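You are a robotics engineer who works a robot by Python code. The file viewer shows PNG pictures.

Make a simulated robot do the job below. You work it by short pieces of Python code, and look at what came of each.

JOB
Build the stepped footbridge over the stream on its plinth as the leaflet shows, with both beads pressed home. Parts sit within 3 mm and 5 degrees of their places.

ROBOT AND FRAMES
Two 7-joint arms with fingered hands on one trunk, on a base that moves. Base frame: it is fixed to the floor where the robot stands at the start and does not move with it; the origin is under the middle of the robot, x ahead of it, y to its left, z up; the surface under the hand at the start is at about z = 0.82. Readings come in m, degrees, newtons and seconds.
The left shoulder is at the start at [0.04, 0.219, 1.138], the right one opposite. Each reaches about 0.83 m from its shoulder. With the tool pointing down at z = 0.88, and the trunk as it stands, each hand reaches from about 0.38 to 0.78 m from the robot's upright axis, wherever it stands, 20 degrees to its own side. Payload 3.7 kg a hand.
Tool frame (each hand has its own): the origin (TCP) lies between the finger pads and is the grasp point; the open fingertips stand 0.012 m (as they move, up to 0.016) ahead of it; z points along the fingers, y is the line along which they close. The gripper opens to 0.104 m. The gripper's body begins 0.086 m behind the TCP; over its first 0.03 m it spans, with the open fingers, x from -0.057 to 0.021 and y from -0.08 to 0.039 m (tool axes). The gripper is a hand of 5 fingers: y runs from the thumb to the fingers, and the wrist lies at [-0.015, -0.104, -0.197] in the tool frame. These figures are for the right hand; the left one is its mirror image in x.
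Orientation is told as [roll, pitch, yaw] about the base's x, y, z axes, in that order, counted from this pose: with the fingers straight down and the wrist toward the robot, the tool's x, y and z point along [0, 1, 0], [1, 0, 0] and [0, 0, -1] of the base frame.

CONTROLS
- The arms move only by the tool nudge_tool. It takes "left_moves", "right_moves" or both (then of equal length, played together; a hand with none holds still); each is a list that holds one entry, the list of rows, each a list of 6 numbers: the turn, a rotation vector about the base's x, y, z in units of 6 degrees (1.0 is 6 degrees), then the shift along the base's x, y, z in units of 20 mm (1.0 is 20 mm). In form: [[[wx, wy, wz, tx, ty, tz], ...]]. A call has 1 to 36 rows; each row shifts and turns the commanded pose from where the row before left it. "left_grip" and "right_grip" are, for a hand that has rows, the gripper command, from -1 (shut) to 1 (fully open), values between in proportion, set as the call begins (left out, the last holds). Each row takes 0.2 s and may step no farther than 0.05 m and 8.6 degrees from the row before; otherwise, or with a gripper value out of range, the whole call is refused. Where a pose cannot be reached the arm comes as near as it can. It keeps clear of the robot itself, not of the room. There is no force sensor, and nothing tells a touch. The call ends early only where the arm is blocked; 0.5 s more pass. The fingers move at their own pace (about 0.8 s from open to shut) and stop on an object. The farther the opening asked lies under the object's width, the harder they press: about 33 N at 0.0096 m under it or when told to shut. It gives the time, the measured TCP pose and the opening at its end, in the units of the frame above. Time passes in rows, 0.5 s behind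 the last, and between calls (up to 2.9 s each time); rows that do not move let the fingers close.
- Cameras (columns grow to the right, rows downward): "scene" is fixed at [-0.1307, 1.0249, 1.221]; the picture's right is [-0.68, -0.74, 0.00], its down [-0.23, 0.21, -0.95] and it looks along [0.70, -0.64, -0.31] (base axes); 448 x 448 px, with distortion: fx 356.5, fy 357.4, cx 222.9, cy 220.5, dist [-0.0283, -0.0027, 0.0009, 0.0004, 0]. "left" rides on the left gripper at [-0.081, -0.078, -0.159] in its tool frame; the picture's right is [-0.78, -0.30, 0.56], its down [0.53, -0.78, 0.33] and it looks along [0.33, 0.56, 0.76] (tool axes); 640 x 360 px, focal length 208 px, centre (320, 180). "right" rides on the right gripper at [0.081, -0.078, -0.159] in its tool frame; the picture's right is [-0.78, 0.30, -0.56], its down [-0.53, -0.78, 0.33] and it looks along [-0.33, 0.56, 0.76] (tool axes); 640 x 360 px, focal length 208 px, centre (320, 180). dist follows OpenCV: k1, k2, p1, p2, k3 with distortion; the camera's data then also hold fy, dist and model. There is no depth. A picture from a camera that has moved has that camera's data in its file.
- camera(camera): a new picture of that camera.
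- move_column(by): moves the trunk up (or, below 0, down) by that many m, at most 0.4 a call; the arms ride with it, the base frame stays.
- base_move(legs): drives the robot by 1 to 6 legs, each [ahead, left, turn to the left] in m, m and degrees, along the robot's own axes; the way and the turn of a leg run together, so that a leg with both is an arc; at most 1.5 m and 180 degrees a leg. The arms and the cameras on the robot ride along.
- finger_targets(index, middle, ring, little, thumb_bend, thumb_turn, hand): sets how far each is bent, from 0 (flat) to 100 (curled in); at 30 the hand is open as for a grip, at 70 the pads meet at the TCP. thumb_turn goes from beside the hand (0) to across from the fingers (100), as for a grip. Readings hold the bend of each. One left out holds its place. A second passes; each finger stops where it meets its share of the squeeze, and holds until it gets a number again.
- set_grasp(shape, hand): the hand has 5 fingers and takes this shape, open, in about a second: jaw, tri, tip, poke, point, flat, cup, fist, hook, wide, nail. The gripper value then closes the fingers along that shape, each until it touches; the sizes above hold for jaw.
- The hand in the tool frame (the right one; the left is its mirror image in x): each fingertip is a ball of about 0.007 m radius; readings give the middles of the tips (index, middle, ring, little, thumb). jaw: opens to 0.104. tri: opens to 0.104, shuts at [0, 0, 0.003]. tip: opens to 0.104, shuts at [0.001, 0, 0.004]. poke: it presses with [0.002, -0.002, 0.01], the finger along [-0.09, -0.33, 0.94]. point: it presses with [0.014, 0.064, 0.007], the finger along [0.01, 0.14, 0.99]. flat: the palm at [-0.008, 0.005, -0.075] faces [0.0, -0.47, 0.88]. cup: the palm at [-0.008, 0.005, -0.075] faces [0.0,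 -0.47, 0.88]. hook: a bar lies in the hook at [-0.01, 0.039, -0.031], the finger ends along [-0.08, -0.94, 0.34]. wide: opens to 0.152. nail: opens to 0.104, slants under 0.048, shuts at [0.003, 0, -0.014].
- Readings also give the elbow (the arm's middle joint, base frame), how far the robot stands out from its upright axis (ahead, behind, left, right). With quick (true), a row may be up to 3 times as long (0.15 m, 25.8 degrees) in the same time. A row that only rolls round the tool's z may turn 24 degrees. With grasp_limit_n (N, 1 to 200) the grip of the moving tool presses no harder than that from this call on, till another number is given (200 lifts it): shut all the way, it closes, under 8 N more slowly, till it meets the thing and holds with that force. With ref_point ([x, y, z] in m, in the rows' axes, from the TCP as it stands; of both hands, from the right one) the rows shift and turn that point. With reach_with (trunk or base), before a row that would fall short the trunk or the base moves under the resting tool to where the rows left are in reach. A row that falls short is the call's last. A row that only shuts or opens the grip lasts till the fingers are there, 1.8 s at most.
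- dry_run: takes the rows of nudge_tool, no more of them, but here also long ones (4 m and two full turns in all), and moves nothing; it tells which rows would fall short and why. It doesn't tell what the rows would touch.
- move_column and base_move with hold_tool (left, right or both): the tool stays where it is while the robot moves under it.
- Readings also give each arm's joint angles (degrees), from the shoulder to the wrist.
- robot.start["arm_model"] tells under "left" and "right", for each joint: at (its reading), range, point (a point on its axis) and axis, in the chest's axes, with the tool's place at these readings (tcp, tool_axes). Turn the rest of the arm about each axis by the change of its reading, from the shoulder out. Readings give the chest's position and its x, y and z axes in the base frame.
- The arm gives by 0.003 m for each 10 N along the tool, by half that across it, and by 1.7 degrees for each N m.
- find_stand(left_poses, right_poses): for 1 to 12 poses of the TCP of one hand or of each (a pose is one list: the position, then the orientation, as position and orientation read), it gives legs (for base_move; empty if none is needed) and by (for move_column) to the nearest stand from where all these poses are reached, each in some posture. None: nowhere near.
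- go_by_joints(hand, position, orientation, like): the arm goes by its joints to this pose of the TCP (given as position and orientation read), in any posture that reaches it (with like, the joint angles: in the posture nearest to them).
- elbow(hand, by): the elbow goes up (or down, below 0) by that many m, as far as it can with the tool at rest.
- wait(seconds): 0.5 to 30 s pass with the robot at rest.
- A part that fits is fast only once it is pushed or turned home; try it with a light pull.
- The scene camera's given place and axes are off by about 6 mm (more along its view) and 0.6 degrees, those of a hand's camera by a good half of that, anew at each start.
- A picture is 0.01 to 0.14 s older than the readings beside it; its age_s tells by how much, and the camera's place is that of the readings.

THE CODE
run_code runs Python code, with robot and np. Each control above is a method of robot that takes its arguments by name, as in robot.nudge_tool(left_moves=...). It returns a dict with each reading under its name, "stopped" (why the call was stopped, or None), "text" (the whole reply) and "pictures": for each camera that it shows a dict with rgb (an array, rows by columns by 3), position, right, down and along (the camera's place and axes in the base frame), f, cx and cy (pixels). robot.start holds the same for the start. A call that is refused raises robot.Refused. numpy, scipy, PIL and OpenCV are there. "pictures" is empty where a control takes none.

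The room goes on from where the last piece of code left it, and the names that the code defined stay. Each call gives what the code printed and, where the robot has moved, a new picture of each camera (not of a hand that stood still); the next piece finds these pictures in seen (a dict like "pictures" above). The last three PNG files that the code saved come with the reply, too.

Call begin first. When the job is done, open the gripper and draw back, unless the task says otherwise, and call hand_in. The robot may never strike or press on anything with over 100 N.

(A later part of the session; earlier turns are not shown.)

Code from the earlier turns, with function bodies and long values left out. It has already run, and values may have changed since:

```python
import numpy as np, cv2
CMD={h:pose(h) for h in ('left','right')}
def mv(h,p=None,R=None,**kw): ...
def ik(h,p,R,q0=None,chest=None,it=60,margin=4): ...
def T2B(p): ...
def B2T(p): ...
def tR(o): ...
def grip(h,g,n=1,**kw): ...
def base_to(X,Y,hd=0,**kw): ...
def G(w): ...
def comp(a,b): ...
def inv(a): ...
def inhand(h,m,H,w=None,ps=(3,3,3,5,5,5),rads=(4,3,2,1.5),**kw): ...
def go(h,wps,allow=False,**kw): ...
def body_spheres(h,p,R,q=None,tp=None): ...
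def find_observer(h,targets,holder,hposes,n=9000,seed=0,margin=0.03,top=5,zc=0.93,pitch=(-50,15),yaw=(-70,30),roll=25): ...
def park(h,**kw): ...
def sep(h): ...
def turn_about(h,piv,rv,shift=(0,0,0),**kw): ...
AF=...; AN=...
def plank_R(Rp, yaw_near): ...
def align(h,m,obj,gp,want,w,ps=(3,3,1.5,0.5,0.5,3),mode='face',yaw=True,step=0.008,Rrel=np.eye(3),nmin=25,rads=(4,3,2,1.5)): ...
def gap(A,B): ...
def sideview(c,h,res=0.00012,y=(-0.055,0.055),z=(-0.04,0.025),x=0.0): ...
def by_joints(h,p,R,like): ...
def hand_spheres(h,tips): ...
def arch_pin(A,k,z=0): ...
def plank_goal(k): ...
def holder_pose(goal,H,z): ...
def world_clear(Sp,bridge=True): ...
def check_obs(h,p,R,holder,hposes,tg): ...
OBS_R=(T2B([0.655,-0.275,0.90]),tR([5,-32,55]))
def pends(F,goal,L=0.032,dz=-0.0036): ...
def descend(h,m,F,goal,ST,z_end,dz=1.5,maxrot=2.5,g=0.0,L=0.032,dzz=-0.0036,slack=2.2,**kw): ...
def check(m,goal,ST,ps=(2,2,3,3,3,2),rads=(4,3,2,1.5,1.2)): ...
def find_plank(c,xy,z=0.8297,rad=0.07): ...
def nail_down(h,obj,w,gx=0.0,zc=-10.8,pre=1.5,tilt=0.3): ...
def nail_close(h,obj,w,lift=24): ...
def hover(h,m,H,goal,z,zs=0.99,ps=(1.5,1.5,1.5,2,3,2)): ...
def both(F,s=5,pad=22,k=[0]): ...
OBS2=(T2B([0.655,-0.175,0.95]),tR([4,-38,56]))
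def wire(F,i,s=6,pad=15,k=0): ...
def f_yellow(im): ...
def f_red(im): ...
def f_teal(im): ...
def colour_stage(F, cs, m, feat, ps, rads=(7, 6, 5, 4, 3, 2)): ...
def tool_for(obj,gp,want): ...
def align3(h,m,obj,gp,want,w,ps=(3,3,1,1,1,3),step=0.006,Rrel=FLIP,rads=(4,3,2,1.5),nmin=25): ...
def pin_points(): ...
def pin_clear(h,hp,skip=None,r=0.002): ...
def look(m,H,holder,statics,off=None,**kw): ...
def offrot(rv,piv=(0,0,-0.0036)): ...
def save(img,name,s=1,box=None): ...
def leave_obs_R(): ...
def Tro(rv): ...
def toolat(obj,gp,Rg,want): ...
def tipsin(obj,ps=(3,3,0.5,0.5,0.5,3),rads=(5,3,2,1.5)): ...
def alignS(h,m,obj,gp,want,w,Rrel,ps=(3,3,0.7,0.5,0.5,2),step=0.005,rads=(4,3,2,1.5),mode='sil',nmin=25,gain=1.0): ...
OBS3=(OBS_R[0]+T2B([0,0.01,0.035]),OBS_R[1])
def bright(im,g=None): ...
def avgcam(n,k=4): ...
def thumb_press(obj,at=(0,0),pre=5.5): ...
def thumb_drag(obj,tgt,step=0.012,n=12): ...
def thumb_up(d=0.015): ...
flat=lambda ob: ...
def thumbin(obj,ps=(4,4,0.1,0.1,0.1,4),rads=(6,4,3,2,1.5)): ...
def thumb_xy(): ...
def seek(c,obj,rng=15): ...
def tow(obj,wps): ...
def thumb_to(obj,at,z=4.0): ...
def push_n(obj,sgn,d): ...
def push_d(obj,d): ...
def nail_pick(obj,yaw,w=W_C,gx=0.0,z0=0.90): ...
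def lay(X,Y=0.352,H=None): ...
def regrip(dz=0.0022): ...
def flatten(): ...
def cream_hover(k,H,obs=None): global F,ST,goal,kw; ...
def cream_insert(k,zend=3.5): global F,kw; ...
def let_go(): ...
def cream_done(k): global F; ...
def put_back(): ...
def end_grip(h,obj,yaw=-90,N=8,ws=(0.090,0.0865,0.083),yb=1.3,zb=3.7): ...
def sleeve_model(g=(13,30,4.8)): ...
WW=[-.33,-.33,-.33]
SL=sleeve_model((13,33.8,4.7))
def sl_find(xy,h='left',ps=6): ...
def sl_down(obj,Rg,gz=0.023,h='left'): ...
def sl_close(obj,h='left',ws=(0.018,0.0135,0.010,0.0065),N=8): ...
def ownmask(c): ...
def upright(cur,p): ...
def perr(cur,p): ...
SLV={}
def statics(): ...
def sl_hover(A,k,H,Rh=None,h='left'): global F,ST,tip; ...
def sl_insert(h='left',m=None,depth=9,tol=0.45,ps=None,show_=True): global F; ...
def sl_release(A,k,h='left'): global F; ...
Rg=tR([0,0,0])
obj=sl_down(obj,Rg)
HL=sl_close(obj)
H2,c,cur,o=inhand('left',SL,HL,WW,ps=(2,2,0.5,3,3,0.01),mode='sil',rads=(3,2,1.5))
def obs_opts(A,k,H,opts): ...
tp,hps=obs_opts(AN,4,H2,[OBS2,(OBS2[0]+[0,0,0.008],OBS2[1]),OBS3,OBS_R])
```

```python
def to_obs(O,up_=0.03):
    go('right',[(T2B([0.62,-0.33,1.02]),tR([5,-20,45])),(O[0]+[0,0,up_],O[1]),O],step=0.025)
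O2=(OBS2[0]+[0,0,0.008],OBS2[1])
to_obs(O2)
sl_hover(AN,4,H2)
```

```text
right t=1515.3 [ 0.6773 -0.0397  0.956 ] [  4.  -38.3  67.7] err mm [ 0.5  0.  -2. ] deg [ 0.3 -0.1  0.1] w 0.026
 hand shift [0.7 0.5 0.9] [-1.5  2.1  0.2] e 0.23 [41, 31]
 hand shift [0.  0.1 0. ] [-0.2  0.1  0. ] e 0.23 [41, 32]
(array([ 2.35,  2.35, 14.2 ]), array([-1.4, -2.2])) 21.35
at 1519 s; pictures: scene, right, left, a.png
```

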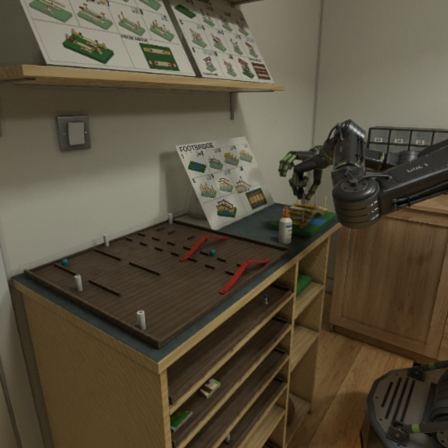

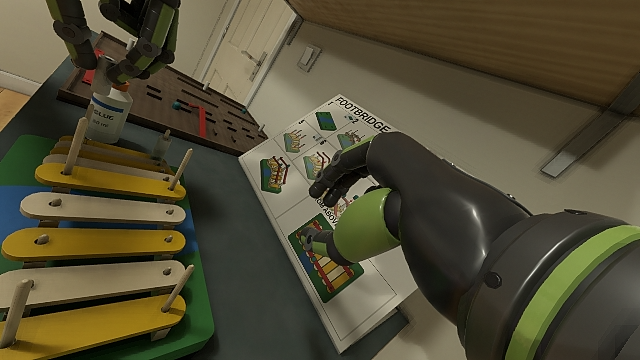

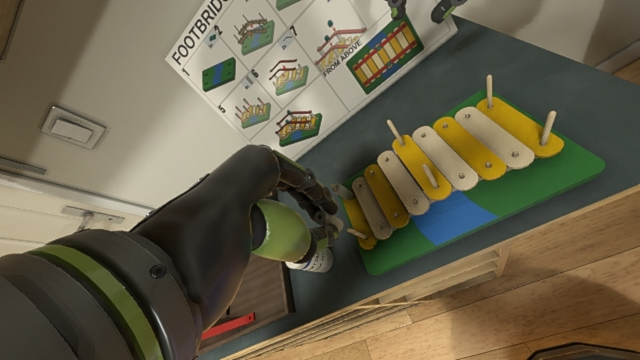

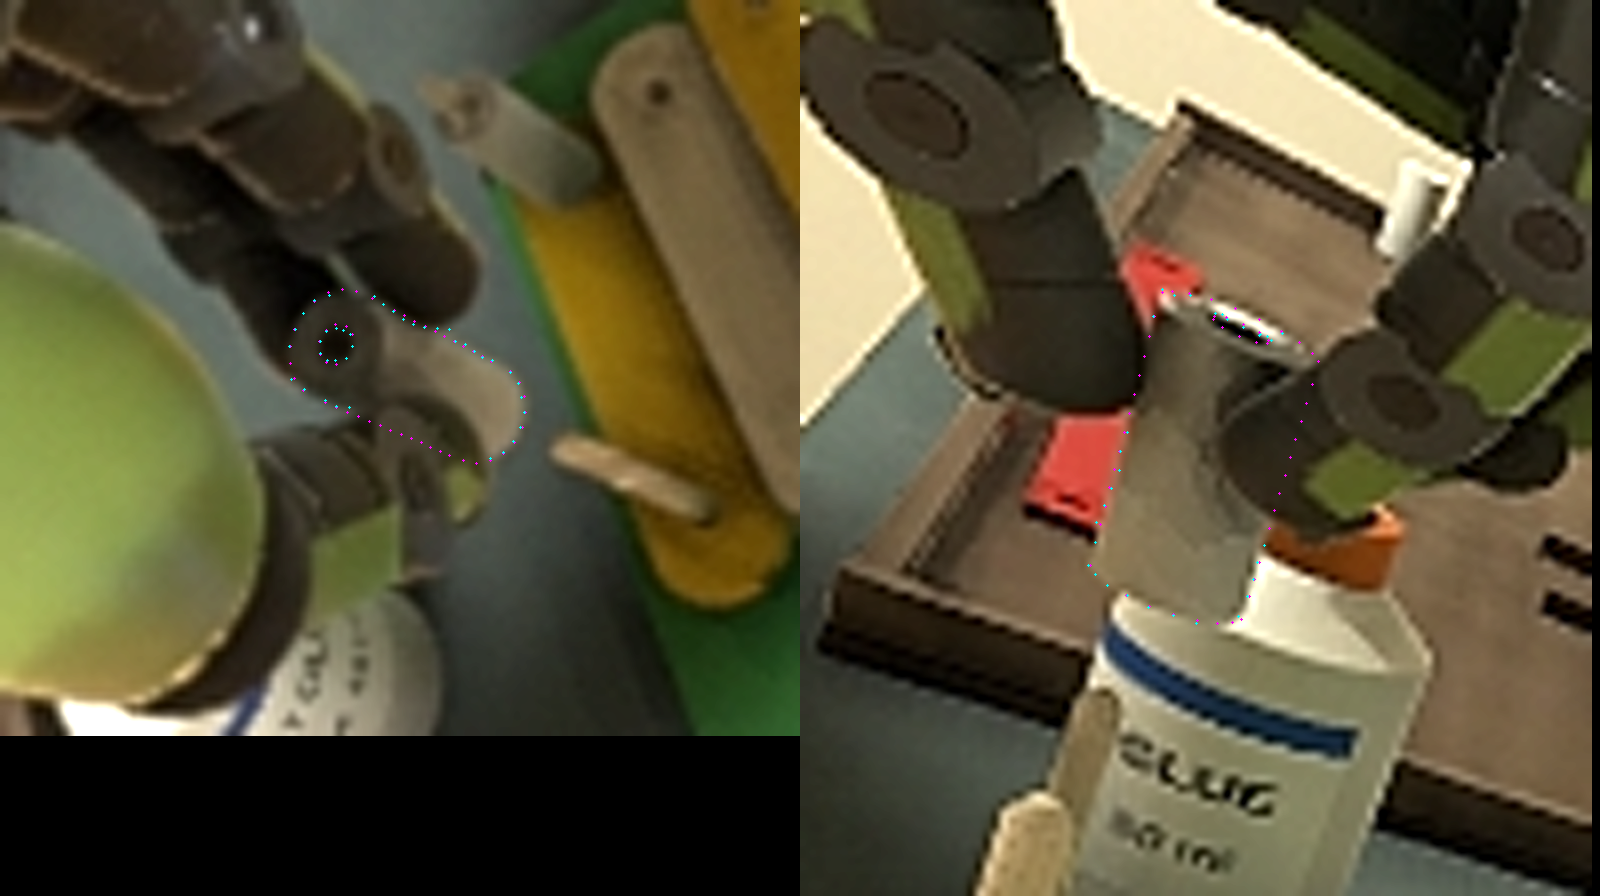

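```python
ok=sl_insert(); print(ok)
```

```text
[ 1.85 -0.33  4.1 ] [-1.6 -0.5] (array([0.1, 0.3, 0.3]), array([-0.9, -0.2,  0. ])) 41 26
   [ 0.93 -0.06  2.08] [-0.5 -0.1] (array([-0. , -0.1,  0. ]), array([0.3, 0.1, 0. ])) 41 29
   [0.31 0.71 1.29] [-0.2 -0.1] (array([0.1, 0.2, 0.1]), array([-0.3, -0.2,  0. ])) 39 31
   [-1.44  0.15  1.26] [0.2 0.1] (array([ 0. , -0. , -0.1]), array([-0.1,  0.1,  0. ])) 36 32
   [ 0.54 -0.52  3.08] [ 0.1 -0.3] (array([ 0.2,  0.1, -0. ]), array([-0.1,  0.4,  0. ])) 40 29
   [-0.22 -0.43  1.28] [-0.1 -0.4] (array([-0. , -0. , -0.1]), array([-0.2,  0.1,  0. ])) 40 28
  down [-0.51 -0.25  0.35] [-0.1 -0.3] slip [-0.  -0.1 -0. ] lag 0.6
  down [-0.22 -0.06 -2.22] [-0.3  0.6] slip [-0.4  0.2  0.1] lag 0.0
  down [-0.3 -0.2 -2.8] [-0.2 -0. ] slip [-0.2  0.  -0. ] lag 0.9
  down [-0.26 -0.31 -3.95] [-0.6  0.1] slip [-0.3  0.1 -0.1] lag 1.3
  down [ 0.35 -0.13 -6.03] [0.2 0.2] slip [-0.3 -0.1  0. ] lag 0.7
  down [ 0.31 -0.09 -7.15] [ 0.1 -0.1] slip [-0.3 -0.2 -0.1] lag 1.1
  down [-0.44 -0.38 -8.9 ] [ 0.  -0.2] slip [-0.2 -0.1 -0. ] lag 0.8
  down [ -0.22  -0.31 -10.95] [-1.1 -0.2] slip [-0.3  0.3 -0.1] lag 0.3
True
at 1527 s; pictures: scene, left, a.png
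```

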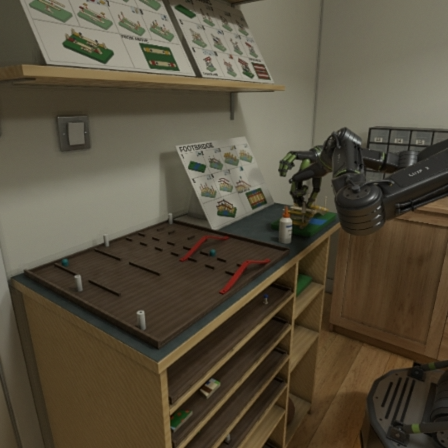

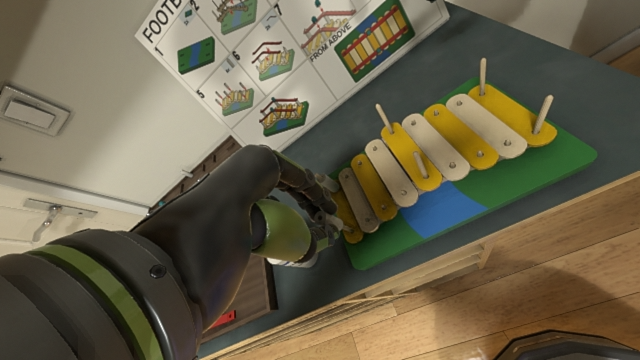

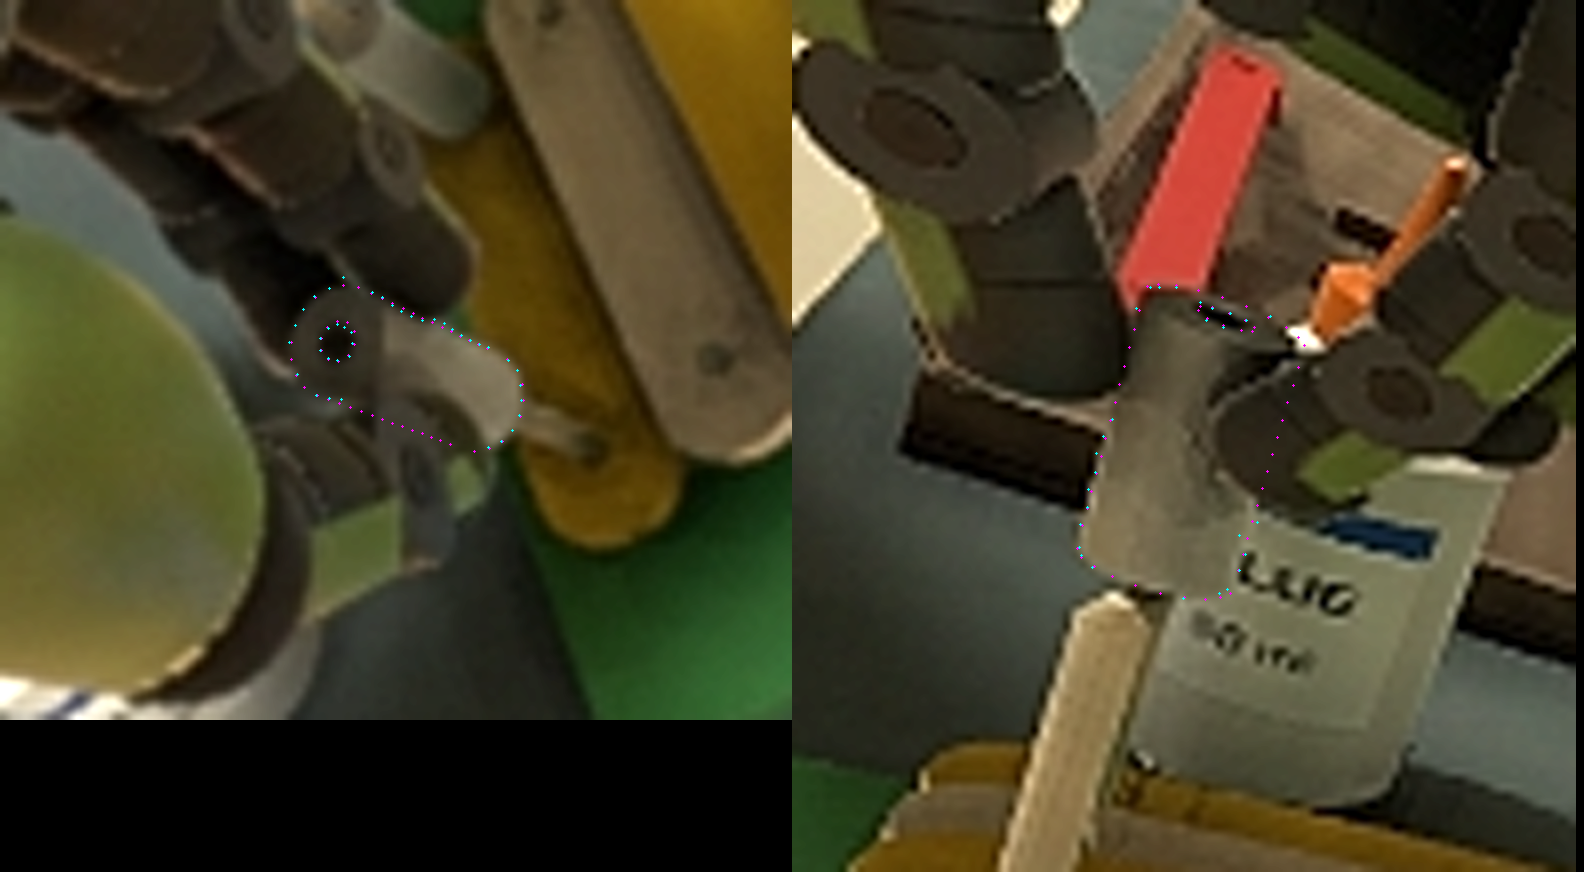

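```python
sl_release(AN,4); print(SLV.keys())
```

```text
38.75
check (array([-0.32, -0.34,  0.37]), array([ 0.69, -0.29,  0.  ])) e 0.23 [46, 29]
dict_keys([('F', 4), ('N', 4)])
at 1530 s; pictures: scene, left, b.png
```

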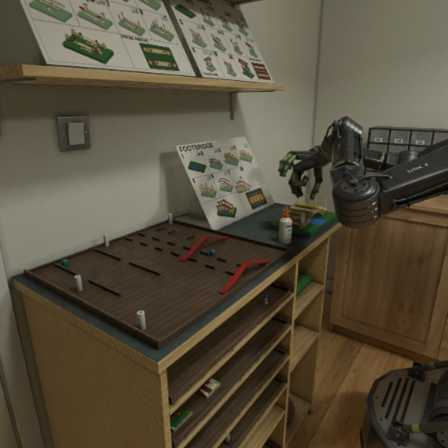

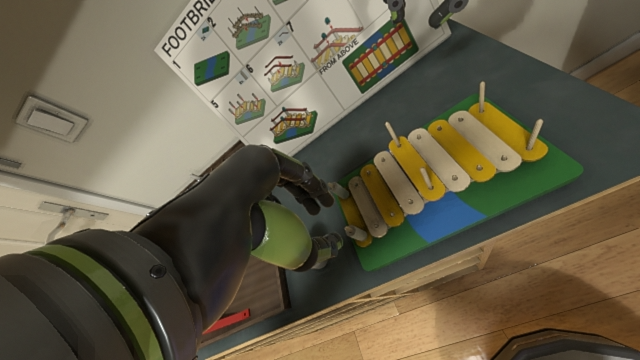

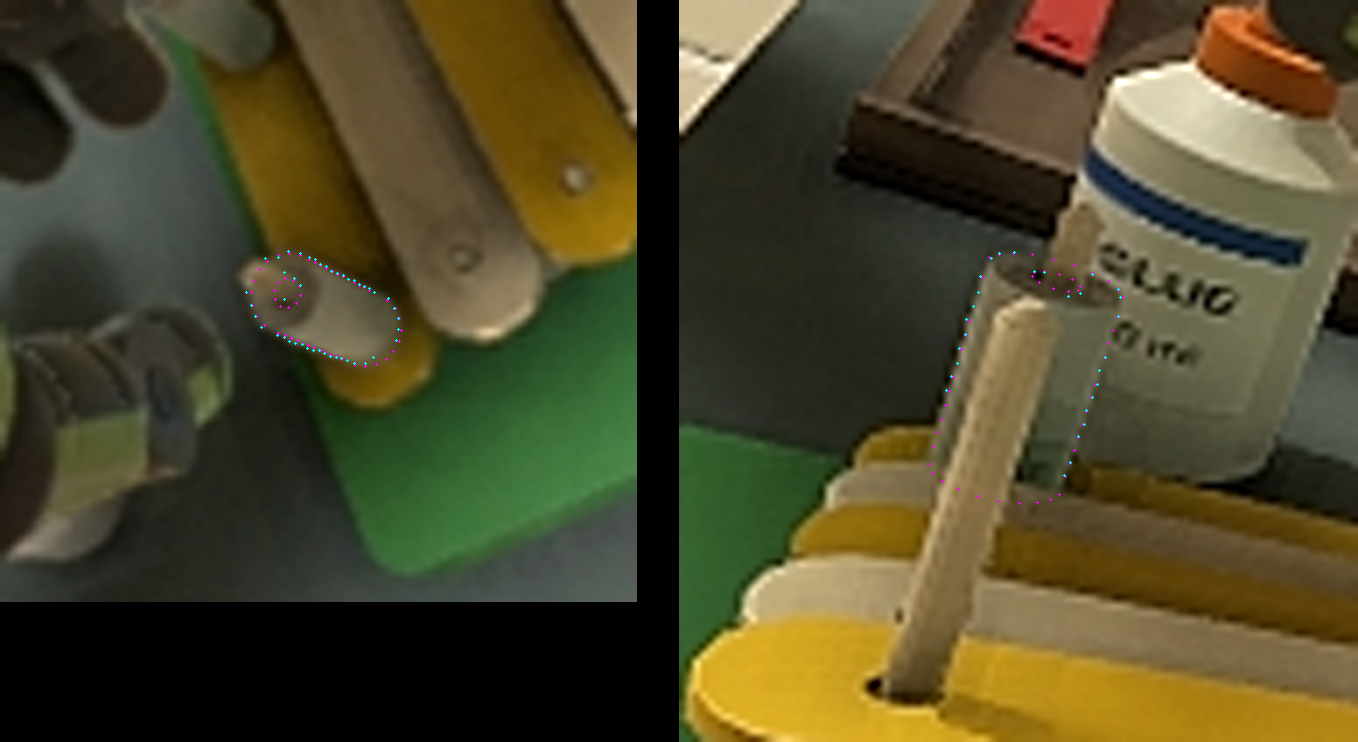

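```python
def leave_all():
    mv('right',CMD['right'][0]+[0,0,0.04],quiet=True); leave_obs_R(); park('left')
leave_all()
base_to(0.0,0.32,0)
Rg=tR([0,0,0]); xy=[0.533,0.652]
for z in (1.0,0.895,0.85):
    p=T2B([*xy,z]); q,e=ik('left',p,Rg); Sp=body_spheres('left',p,Rg,q); print(np.round(q),e,{k:round(float(v),3) for k,v in world_clear(Sp).items()})
```

```text
right t=1533.8 [ 0.5524 -0.2404  1.0806] [ 0.  -0.1 31. ] err mm [-2.5 -1.1  0.6] deg [ 0.1 -0.1  0.1] w 0.026
left t=1535.3 [0.4987 0.1796 1.0597] [-0.5  0.1 10.7] err mm [ 3.6  2.7 -0.3] deg [-0.5  0.  -0.2] w 0.0215
base (array([-0.0015,  0.3096]), -0.5) t 1538.2 [0.582, 0.358, 0.5, 0.547]
[ 62.  62. -43. 102.  62. -83.  31.] 9.521258976491729e-05 {'table': 0.166, 'tray': 0.123, 'bottle': 0.482, 'bridge': 0.559, 'leaflet': 0.398, 'wall': 0.362, 'shelf': 0.185, 'scenecam': 0.175, 'cabinet': 1.267, 'drawers': 1.321}
[ 50.  63. -47. 102.  55. -68.  34.] 1.1706652280943615e-05 {'table': 0.061, 'tray': 0.018, 'bottle': 0.443, 'bridge': 0.527, 'leaflet': 0.384, 'wall': 0.362, 'shelf': 0.252, 'scenecam': 0.179, 'cabinet': 1.267, 'drawers': 1.322}
[ 45.  62. -49. 100.  51. -62.  35.] 0.00016944937480615674 {'table': 0.016, 'tray': -0.027, 'bottle': 0.433, 'bridge': 0.519, 'leaflet': 0.384, 'wall': 0.362, 'shelf': 0.283, 'scenecam': 0.187, 'cabinet': 1.266, 'drawers': 1.321}
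at 1538 s; pictures: scene, right, left
```

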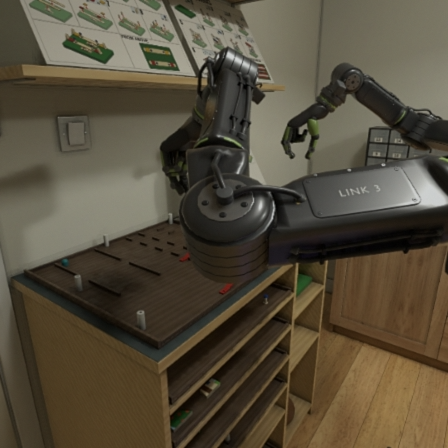

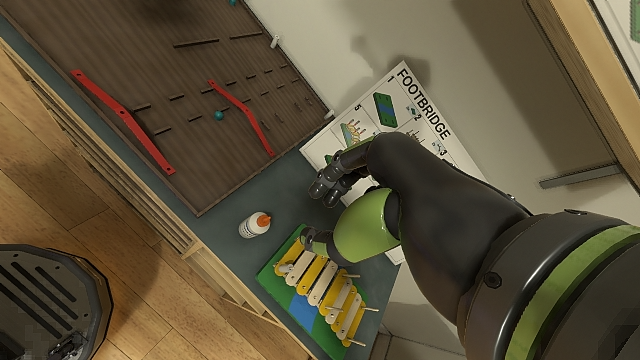

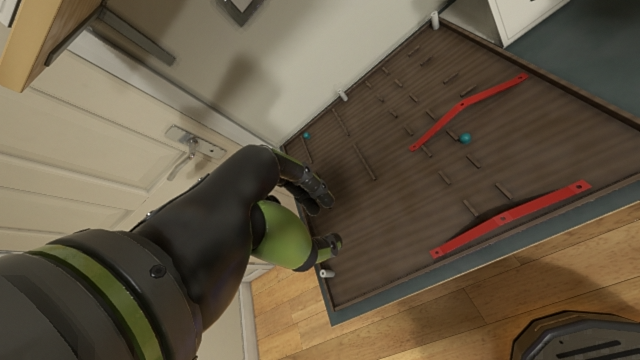

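```python
grip('left',G(0.026),n=2,grasp_limit_n=200)
go('left',[(T2B([*xy,1.0]),Rg),(T2B([*xy,0.895]),Rg)],step=0.03)
obj=sl_find(xy); obj=sl_down(obj,Rg)
```

```text
left t=1541.5 [0.3901 0.7495 0.8943] [-0.4 -0.1 11.3] err mm [-0.9  3.6 -0.7] deg [-0.4 -0.2 -0.3] w 0.023
sleeve [534.5 650.7 826. ] 56 0.11
 seen [-4.3  0.8 32.8] [ 0.1  0.3 -0.4] e 0.15 n 56 [533.7 649.5 826. ]
 seen [ 0.6  2.3 17.6] [ 0.2  0.3 -0.3] e 0.12 n 56 [533.9 649.9 826. ]
 seen [-1.4 -0.7  1.1] [ 0.1  0.4 -0.3] e 0.15 n 56 [533.3 650.1 826. ]
 seen [0.6 1.  3.1] [ 0.1  0.4 -0.3] e 0.11 n 56 [533.9 649.3 826. ]
 seen [0.8 1.8 4.2] [ 0.1  0.4 -0.3] e 0.15 n 56 [532.9 650.3 826. ]
 seen [0.2 1.8 4.1] [ 0.1  0.4 -0.3] e 0.15 n 56 [532.8 649.7 826. ]
at 1545 s; pictures: scene, left, a.png
```

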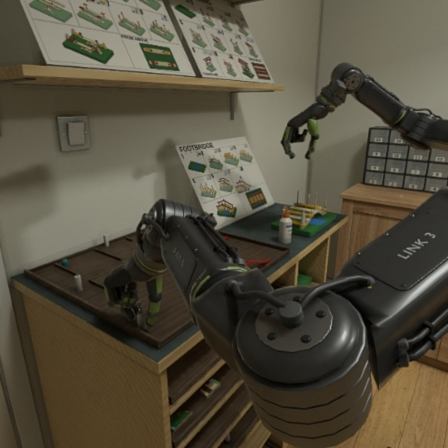

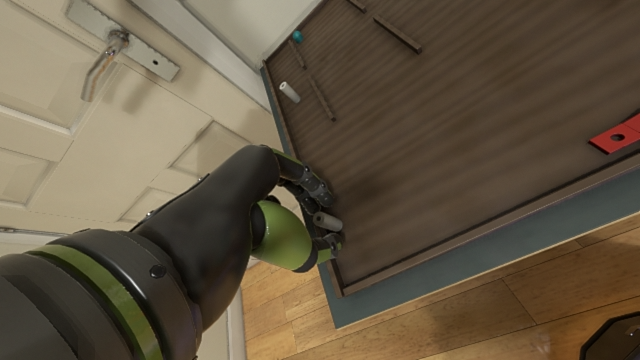

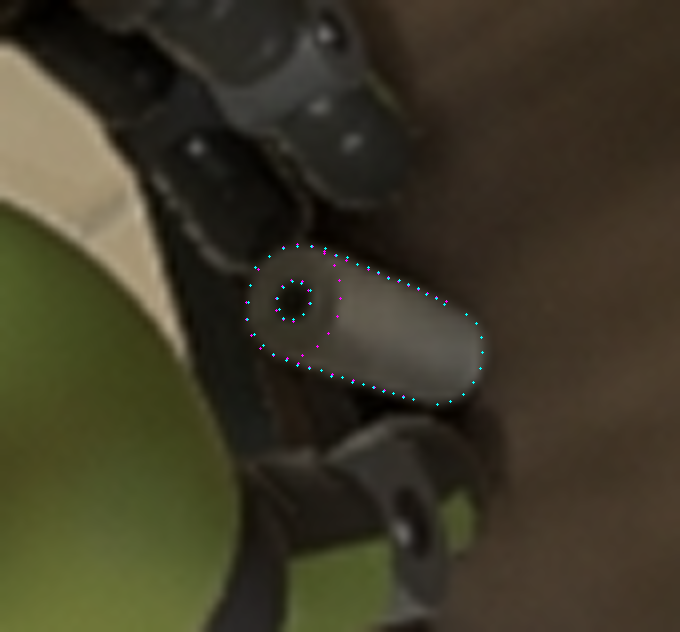

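```python
HL=sl_close(obj)
assert sep('left')>17.5
mv('left',np.r_[CMD['left'][0][:2],0.90],step=0.01,quiet=True); mv('left',np.r_[CMD['left'][0][:2],0.98],step=0.02,quiet=True); park('left')
H2,c,cur,o=inhand('left',SL,HL,WW,ps=(2,2,0.5,3,3,0.01),mode='sil',rads=(3,2,1.5)); print(sep('left'))
```

```text
0.018 33.0 [[-8.2, 15.7, 4.1], [9.5, 15.4, 4.6], [0.1, -17.4, 3.3]]
0.0135 28.8 [[-9.5, 14.5, 3.9], [9.6, 14.0, 3.8], [0.2, -14.5, 2.0]]
0.01 19.7 [[-9.0, 8.7, 2.5], [8.8, 11.5, 4.5], [0.4, -9.6, 2.1]]
0.0065 18.0 [[-9.4, 7.8, 4.1], [8.9, 11.1, 3.0], [0.2, -8.5, 1.7]]
(array([532.8, 650.5, 826. ]), array([1.1, 2.7, 0. ])) 39 0.21726855409171364
in hand [ 0.9  1.8 27.2] shift [-0.3  0.1  0.1] rot [-0.4 -0.4  0. ] e 0.19 n 36
(array([533.2, 651. , 842.6]), array([0.6, 2.3, 0. ])) 18.8 [[-8.5, 9.4, 4.1], [8.7, 11.2, 3.3], [-1.0, -8.5, 1.6]]
left t=1555.9 [0.4046 0.6057 1.0595] [-0.2 -0.1 11.3] err mm [-3.5  6.2 -0.5] deg [-0.2 -0.1  0.2] w 0.0047
in hand [-0.1  0.4 27.3] shift [-1.  -1.4  0.1] rot [-1.2  0.6  0. ] e 0.14 n 38
20.950000000000003
at 1556 s; pictures: scene, left, a.png
```

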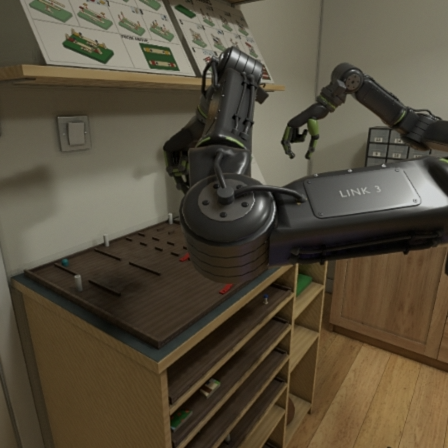

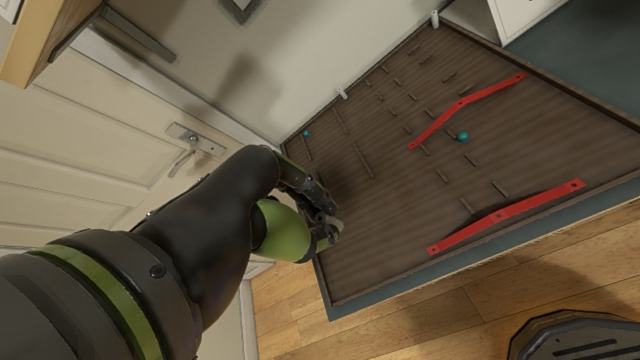

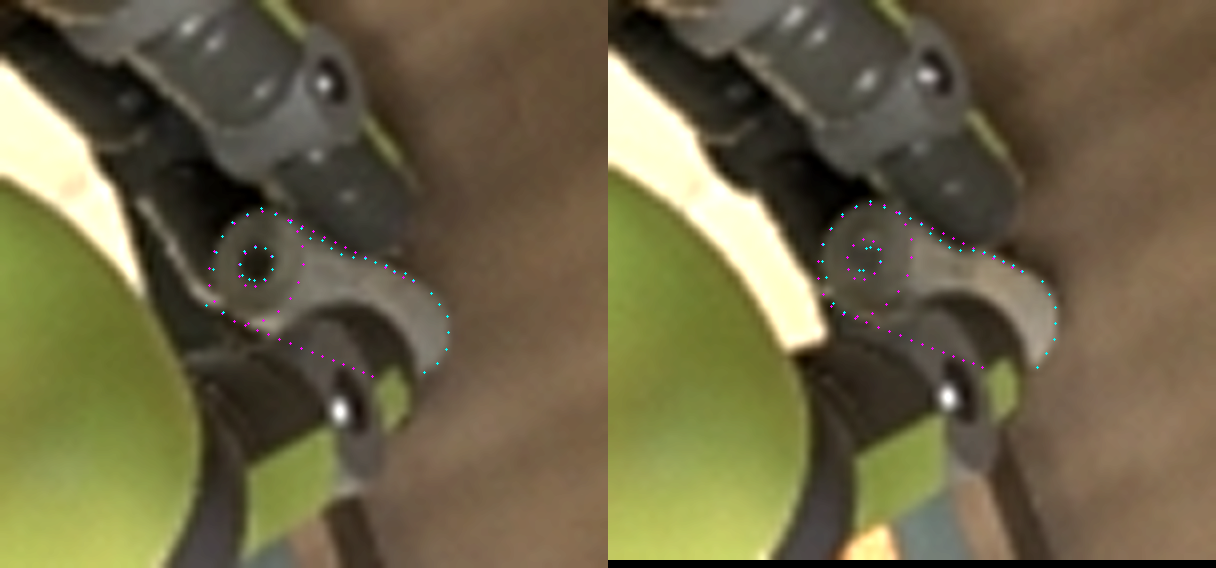

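```python
base_to(0,-0.12,0)
for A,k in ((AF,0),(AN,0),(AF,-4),(AN,-4)):
    print('pin',np.round(B2T(arch_pin(A,k,50)),4)); obs_opts(A,k,H2,[O2,(OBS3[0]+[0,0,0.02],OBS3[1]),OBS3,OBS_R])
```

```text
base (array([ 0.0022, -0.1216]), -0.29999999999999893) t 1559.2 [0.57, 0.359, 0.501, 0.545]
pin [ 0.5701 -0.0883  0.9358]
[ 61.  27. -51.  66. 108. -41. -51.] 0.0 cam [ 0.506 -0.271  1.04 ] bridge 0.019 gap 0.069 uv [[193.0, 161.0], [198.0, 152.0], [180.0, 186.0]] hid [False False False]
[ 63.  34. -49.  62. 111. -52. -53.] 0.0 cam [ 0.512 -0.353  1.054] bridge 0.058 gap 0.146 uv [[185.0, 110.0], [188.0, 102.0], [177.0, 131.0]] hid [False False False]
[ 61.  33. -49.  61. 112. -51. -56.] 0.0 cam [ 0.512 -0.353  1.034] bridge 0.053 gap 0.148 uv [[191.0, 95.0], [194.0, 86.0], [182.0, 117.0]] hid [False False False]
[ 59.  32. -48.  57. 115. -51. -63.] 0.0002 cam [ 0.512 -0.363  0.999] bridge 0.06 gap 0.164 uv [[201.0, 62.0], [204.0, 53.0], [191.0, 87.0]] hid [False False False]
pin [ 0.5066 -0.088   0.9358]
[ 61.  27. -51.  66. 108. -41. -51.] 0.0 cam [ 0.506 -0.271  1.04 ] bridge 0.019 gap 0.111 uv [[90.0, 135.0], [95.0, 122.0], [79.0, 169.0]] hid [False False False]
[ 63.  34. -49.  62. 111. -52. -53.] 0.0 cam [ 0.512 -0.353  1.054] bridge 0.058 gap 0.174 uv [[107.0, 83.0], [109.0, 73.0], [101.0, 111.0]] hid [False False False]
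[ 61.  33. -49.  61. 112. -51. -56.] 0.0 cam [ 0.512 -0.353  1.034] bridge 0.053 gap 0.181 uv [[111.0, 62.0], [113.0, 52.0], [105.0, 92.0]] hid [False False False]
[ 59.  32. -48.  57. 115. -51. -63.] 0.0002 cam [ 0.512 -0.363  0.999] bridge 0.06 gap 0.194 uv [[120.0, 20.0], [123.0, 8.0], [113.0, 53.0]] hid [False False False]
pin [ 0.5702 -0.1843  0.9037]
[ 61.  27. -51.  66. 108. -41. -51.] 0.0 cam [ 0.506 -0.271  1.04 ] bridge 0.019 gap 0.003 uv [[195.0, 279.0], [201.0, 269.0], [178.0, 306.0]] hid [False False False]
[ 63.  34. -49.  62. 111. -52. -53.] 0.0 cam [ 0.512 -0.353  1.054] bridge 0.058 gap 0.058 uv [[185.0, 187.0], [188.0, 180.0], [175.0, 209.0]] hid [False False False]
[ 61.  33. -49.  61. 112. -51. -56.] 0.0 cam [ 0.512 -0.353  1.034] bridge 0.053 gap 0.065 uv [[192.0, 172.0], [196.0, 163.0], [181.0, 195.0]] hid [False False False]
[ 59.  32. -48.  57. 115. -51. -63.] 0.0002 cam [ 0.512 -0.363  0.999] bridge 0.06 gap 0.075 uv [[204.0, 134.0], [209.0, 125.0], [193.0, 161.0]] hid [False False False]
pin [ 0.5067 -0.1839  0.9038]
[ 61.  27. -51.  66. 108. -41. -51.] 0.0 cam [ 0.506 -0.271  1.04 ] bridge 0.019 gap 0.042 uv [[38.0, 300.0], [43.0, 285.0], [25.0, 338.0]] hid [False  True False]
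[ 63.  34. -49.  62. 111. -52. -53.] 0.0 cam [ 0.512 -0.353  1.054] bridge 0.058 gap 0.088 uv [[84.0, 176.0], [86.0, 166.0], [78.0, 205.0]] hid [False False False]
[ 61.  33. -49.  61. 112. -51. -56.] 0.0 cam [ 0.512 -0.353  1.034] bridge 0.053 gap 0.093 uv [[88.0, 155.0], [91.0, 143.0], [82.0, 186.0]] hid [False False False]
[ 59.  32. -48.  57. 115. -51. -63.] 0.0002 cam [ 0.512 -0.363  0.999] bridge 0.06 gap 0.115 uv [[99.0, 103.0], [102.0, 90.0], [92.0, 141.0]] hid [False False False]
at 1559 s; pictures: scene, right, left
```

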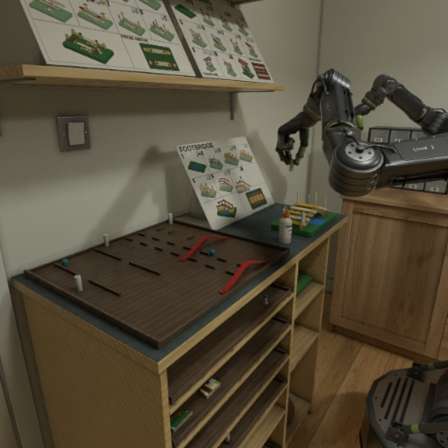

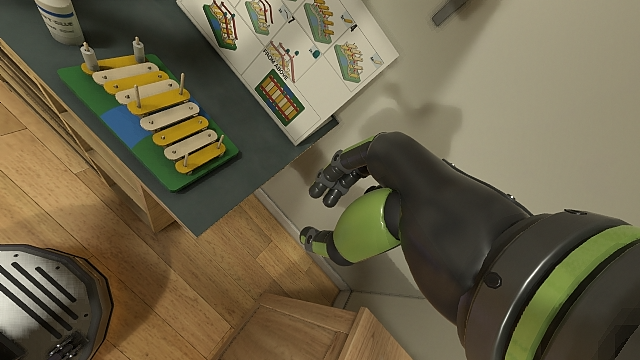

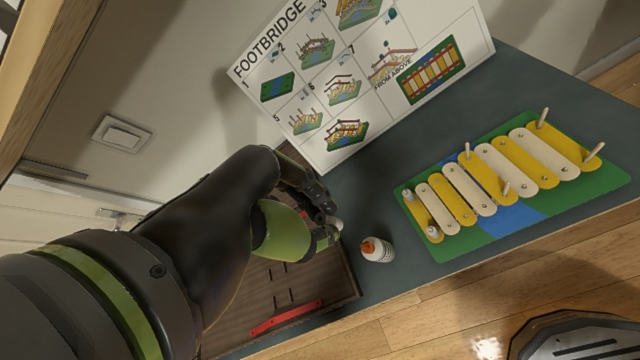

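```python
to_obs(O2)
sl_hover(AF,0,H2)
```

```text
right t=1563.1 [ 0.6764 -0.0365  0.9582] [  4.3 -38.   67.3] err mm [-0.4  3.2  0.2] deg [ 0.1  0.2 -0.1] w 0.026
 hand shift [0.2 1.7 1.5] [-1.5 -0.6  0. ] e 0.22 [39, 30]
 hand shift [0.1 0.1 0.1] [-0.3 -0.1  0. ] e 0.22 [38, 32]
(array([ 3.31, -0.94, 13.05]), array([-1.7,  0.6])) 20.700000000000003
at 1566 s; pictures: scene, right, left, a.png
```

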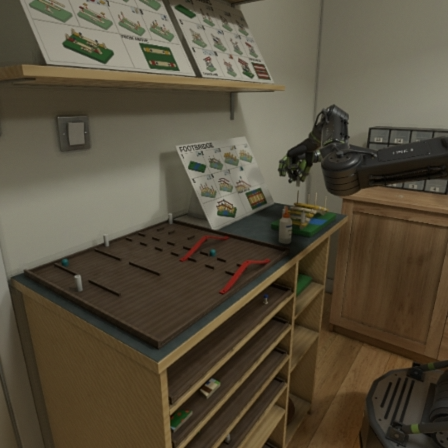

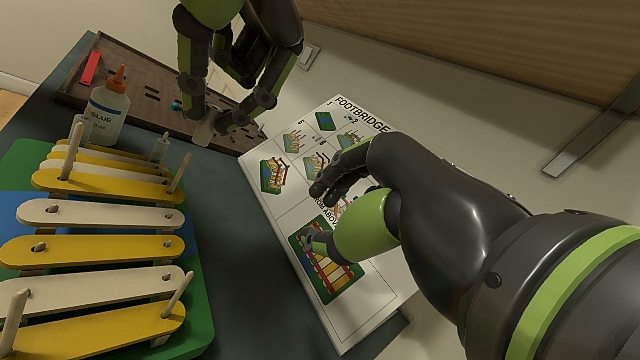

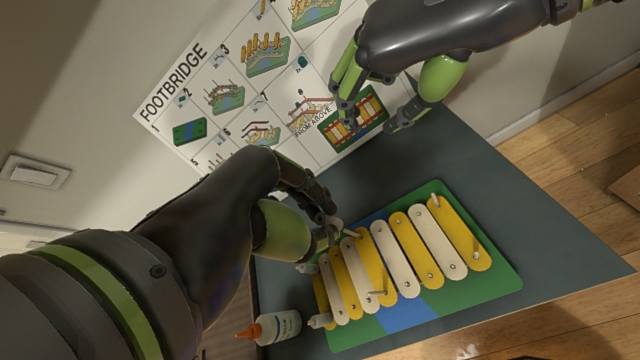

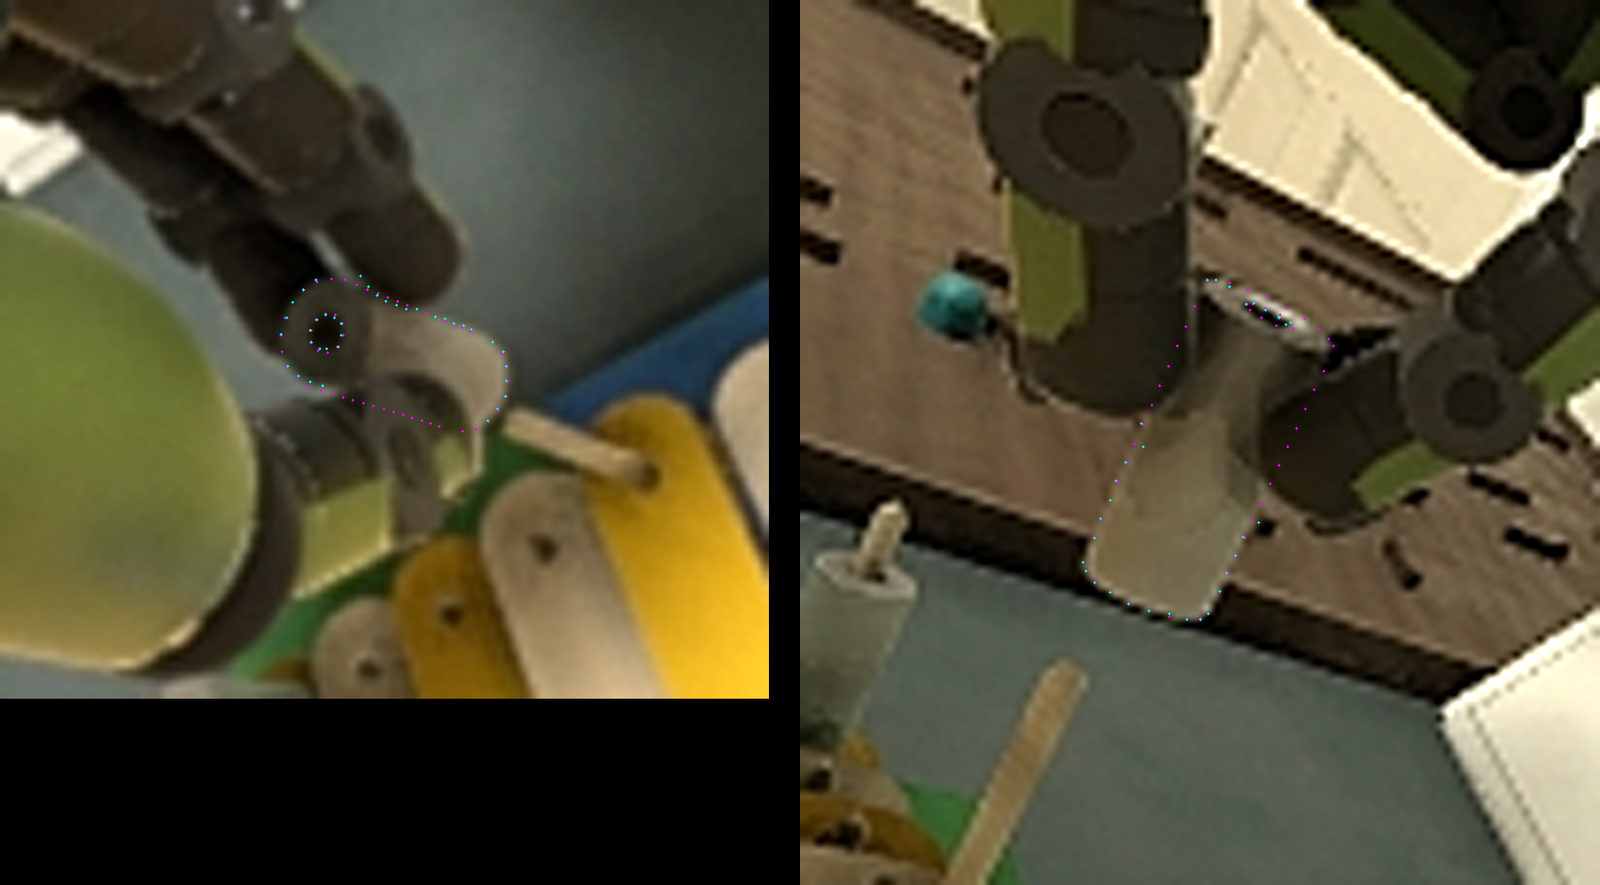

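```python
ok=sl_insert(); print(ok)
```

```text
[-0.03 -0.9   4.7 ] [ 0.1 -0.5] (array([ 0. , -0.1, -0. ]), array([ 0.6,  0.4, -0. ])) 40 28
   [-0.43 -0.8   1.96] [0.2 0.6] (array([-0.2, -0.1,  0.1]), array([ 0.1, -0.7,  0. ])) 39 28
   [-0.64 -1.22  1.16] [-0.1  1.1] (array([-0.1, -0. , -0.2]), array([-0.4, -0.3,  0. ])) 39 33
   [0.27 0.74 1.18] [ 0.3 -0.5] (array([ 0.2, -0. ,  0. ]), array([0.4, 0.5, 0. ])) 40 30
   [0.44 1.08 1.3 ] [ 0.7 -0.7] (array([ 0. , -0. ,  0.2]), array([0.4, 0. , 0. ])) 40 30
   [-0.08 -0.06  1.97] [-0.3  0.5] (array([-0.1,  0. , -0. ]), array([-0.4, -0.3,  0. ])) 38 30
  down [-0.27  0.28  1.94] [-0.1  0. ] slip [ 0.2 -0.  -0.1] lag 1.5
  down [ 0.18  0.3  -0.37] [-0.3  0.3] slip [ 0.1 -0.1 -0.1] lag 0.7
  down [ 0.04  0.16 -1.2 ] [-0.7  0.4] slip [ 0.1  0.1 -0.1] lag 1.3
  down [-0.14 -0.17 -3.66] [-0.5  0.4] slip [-0.  -0.  -0.2] lag 0.4
  down [ 0.35  0.24 -4.14] [-0.5  0.5] slip [-0.1  0.  -0.2] lag 1.4
  down [-0.31 -0.31 -5.77] [-0.4  0.3] slip [-0.1 -0.  -0.3] lag 1.3
  down [-0.2  -0.25 -6.59] [-1.   0.4] slip [ 0.   0.2 -0.1] lag 1.9
  down [-0.22 -0.18 -8.76] [-0.7  0.4] slip [-0.   0.1 -0.2] lag 1.3
  down [ -0.19  -0.31 -10.82] [-0.5  0.1] slip [ 0.   0.1 -0.2] lag 0.7
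True
at 1574 s; pictures: scene, left, a.png
```

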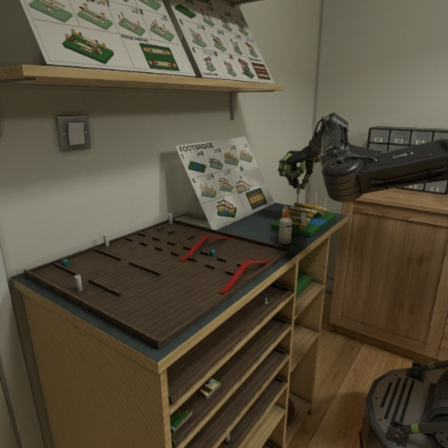

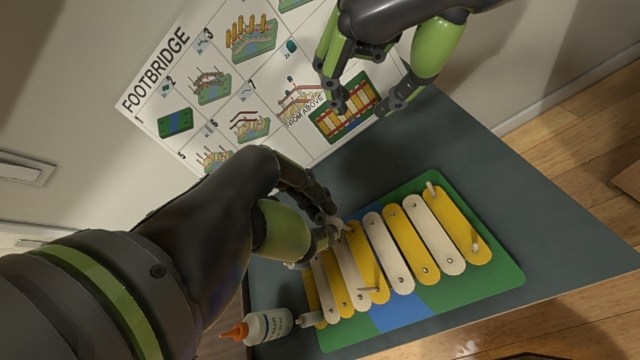

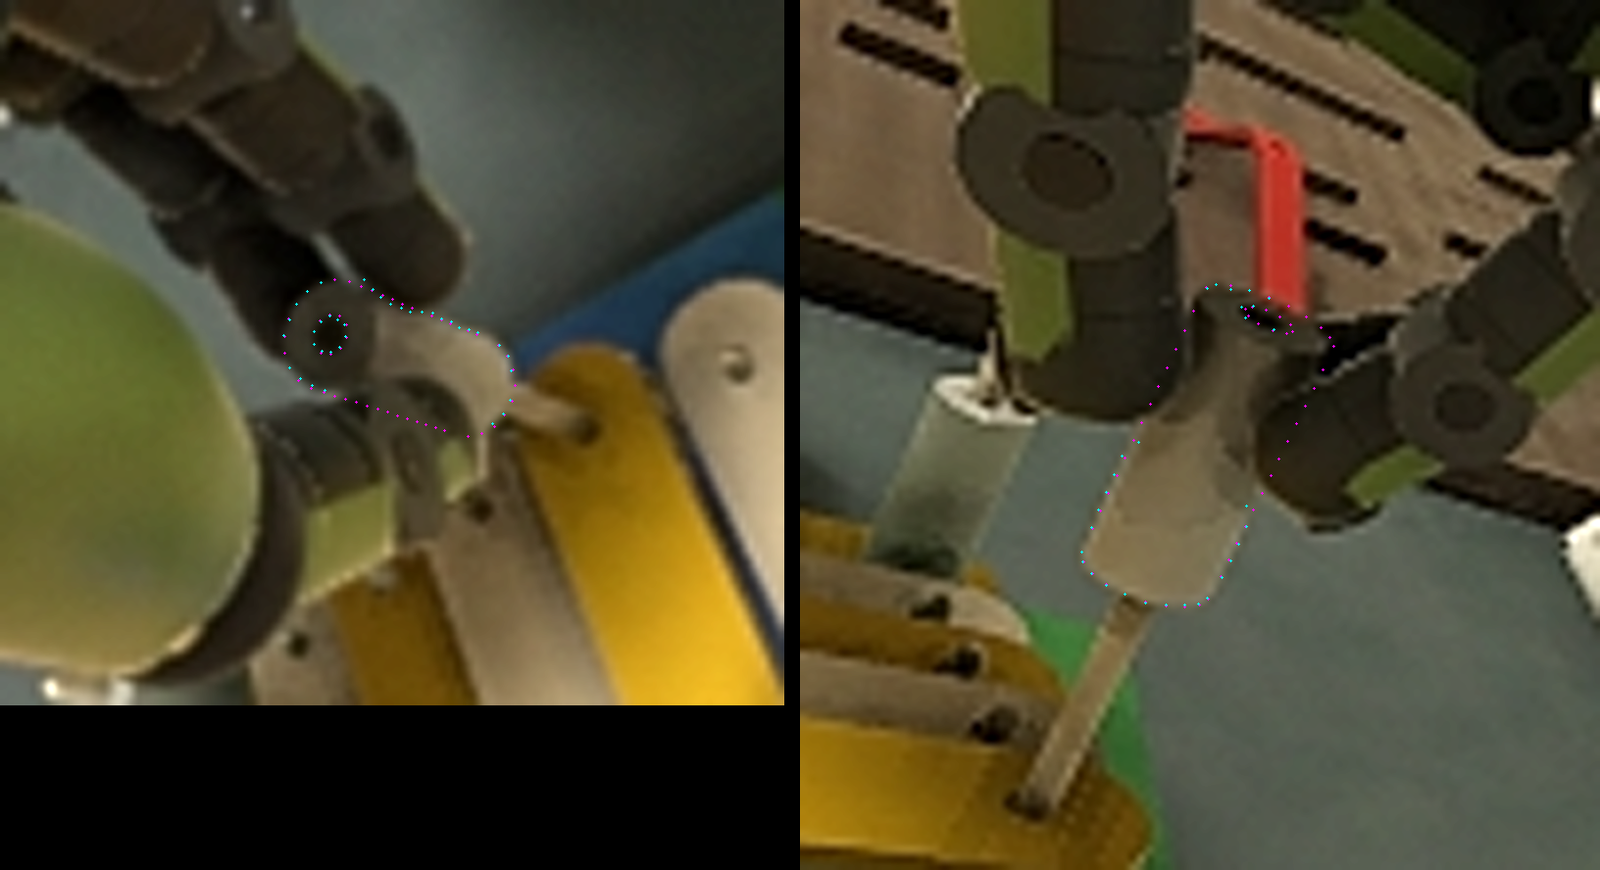

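```python
sl_release(AF,0); print(SLV.keys())
```

```text
39.05
check (array([ 0.36, -0.1 ,  0.61]), array([ 1.01, -0.39, -0.  ])) e 0.20 [46, 49]
dict_keys([('F', 4), ('N', 4), ('F', 0)])
at 1576 s; pictures: scene, left, b.png
```

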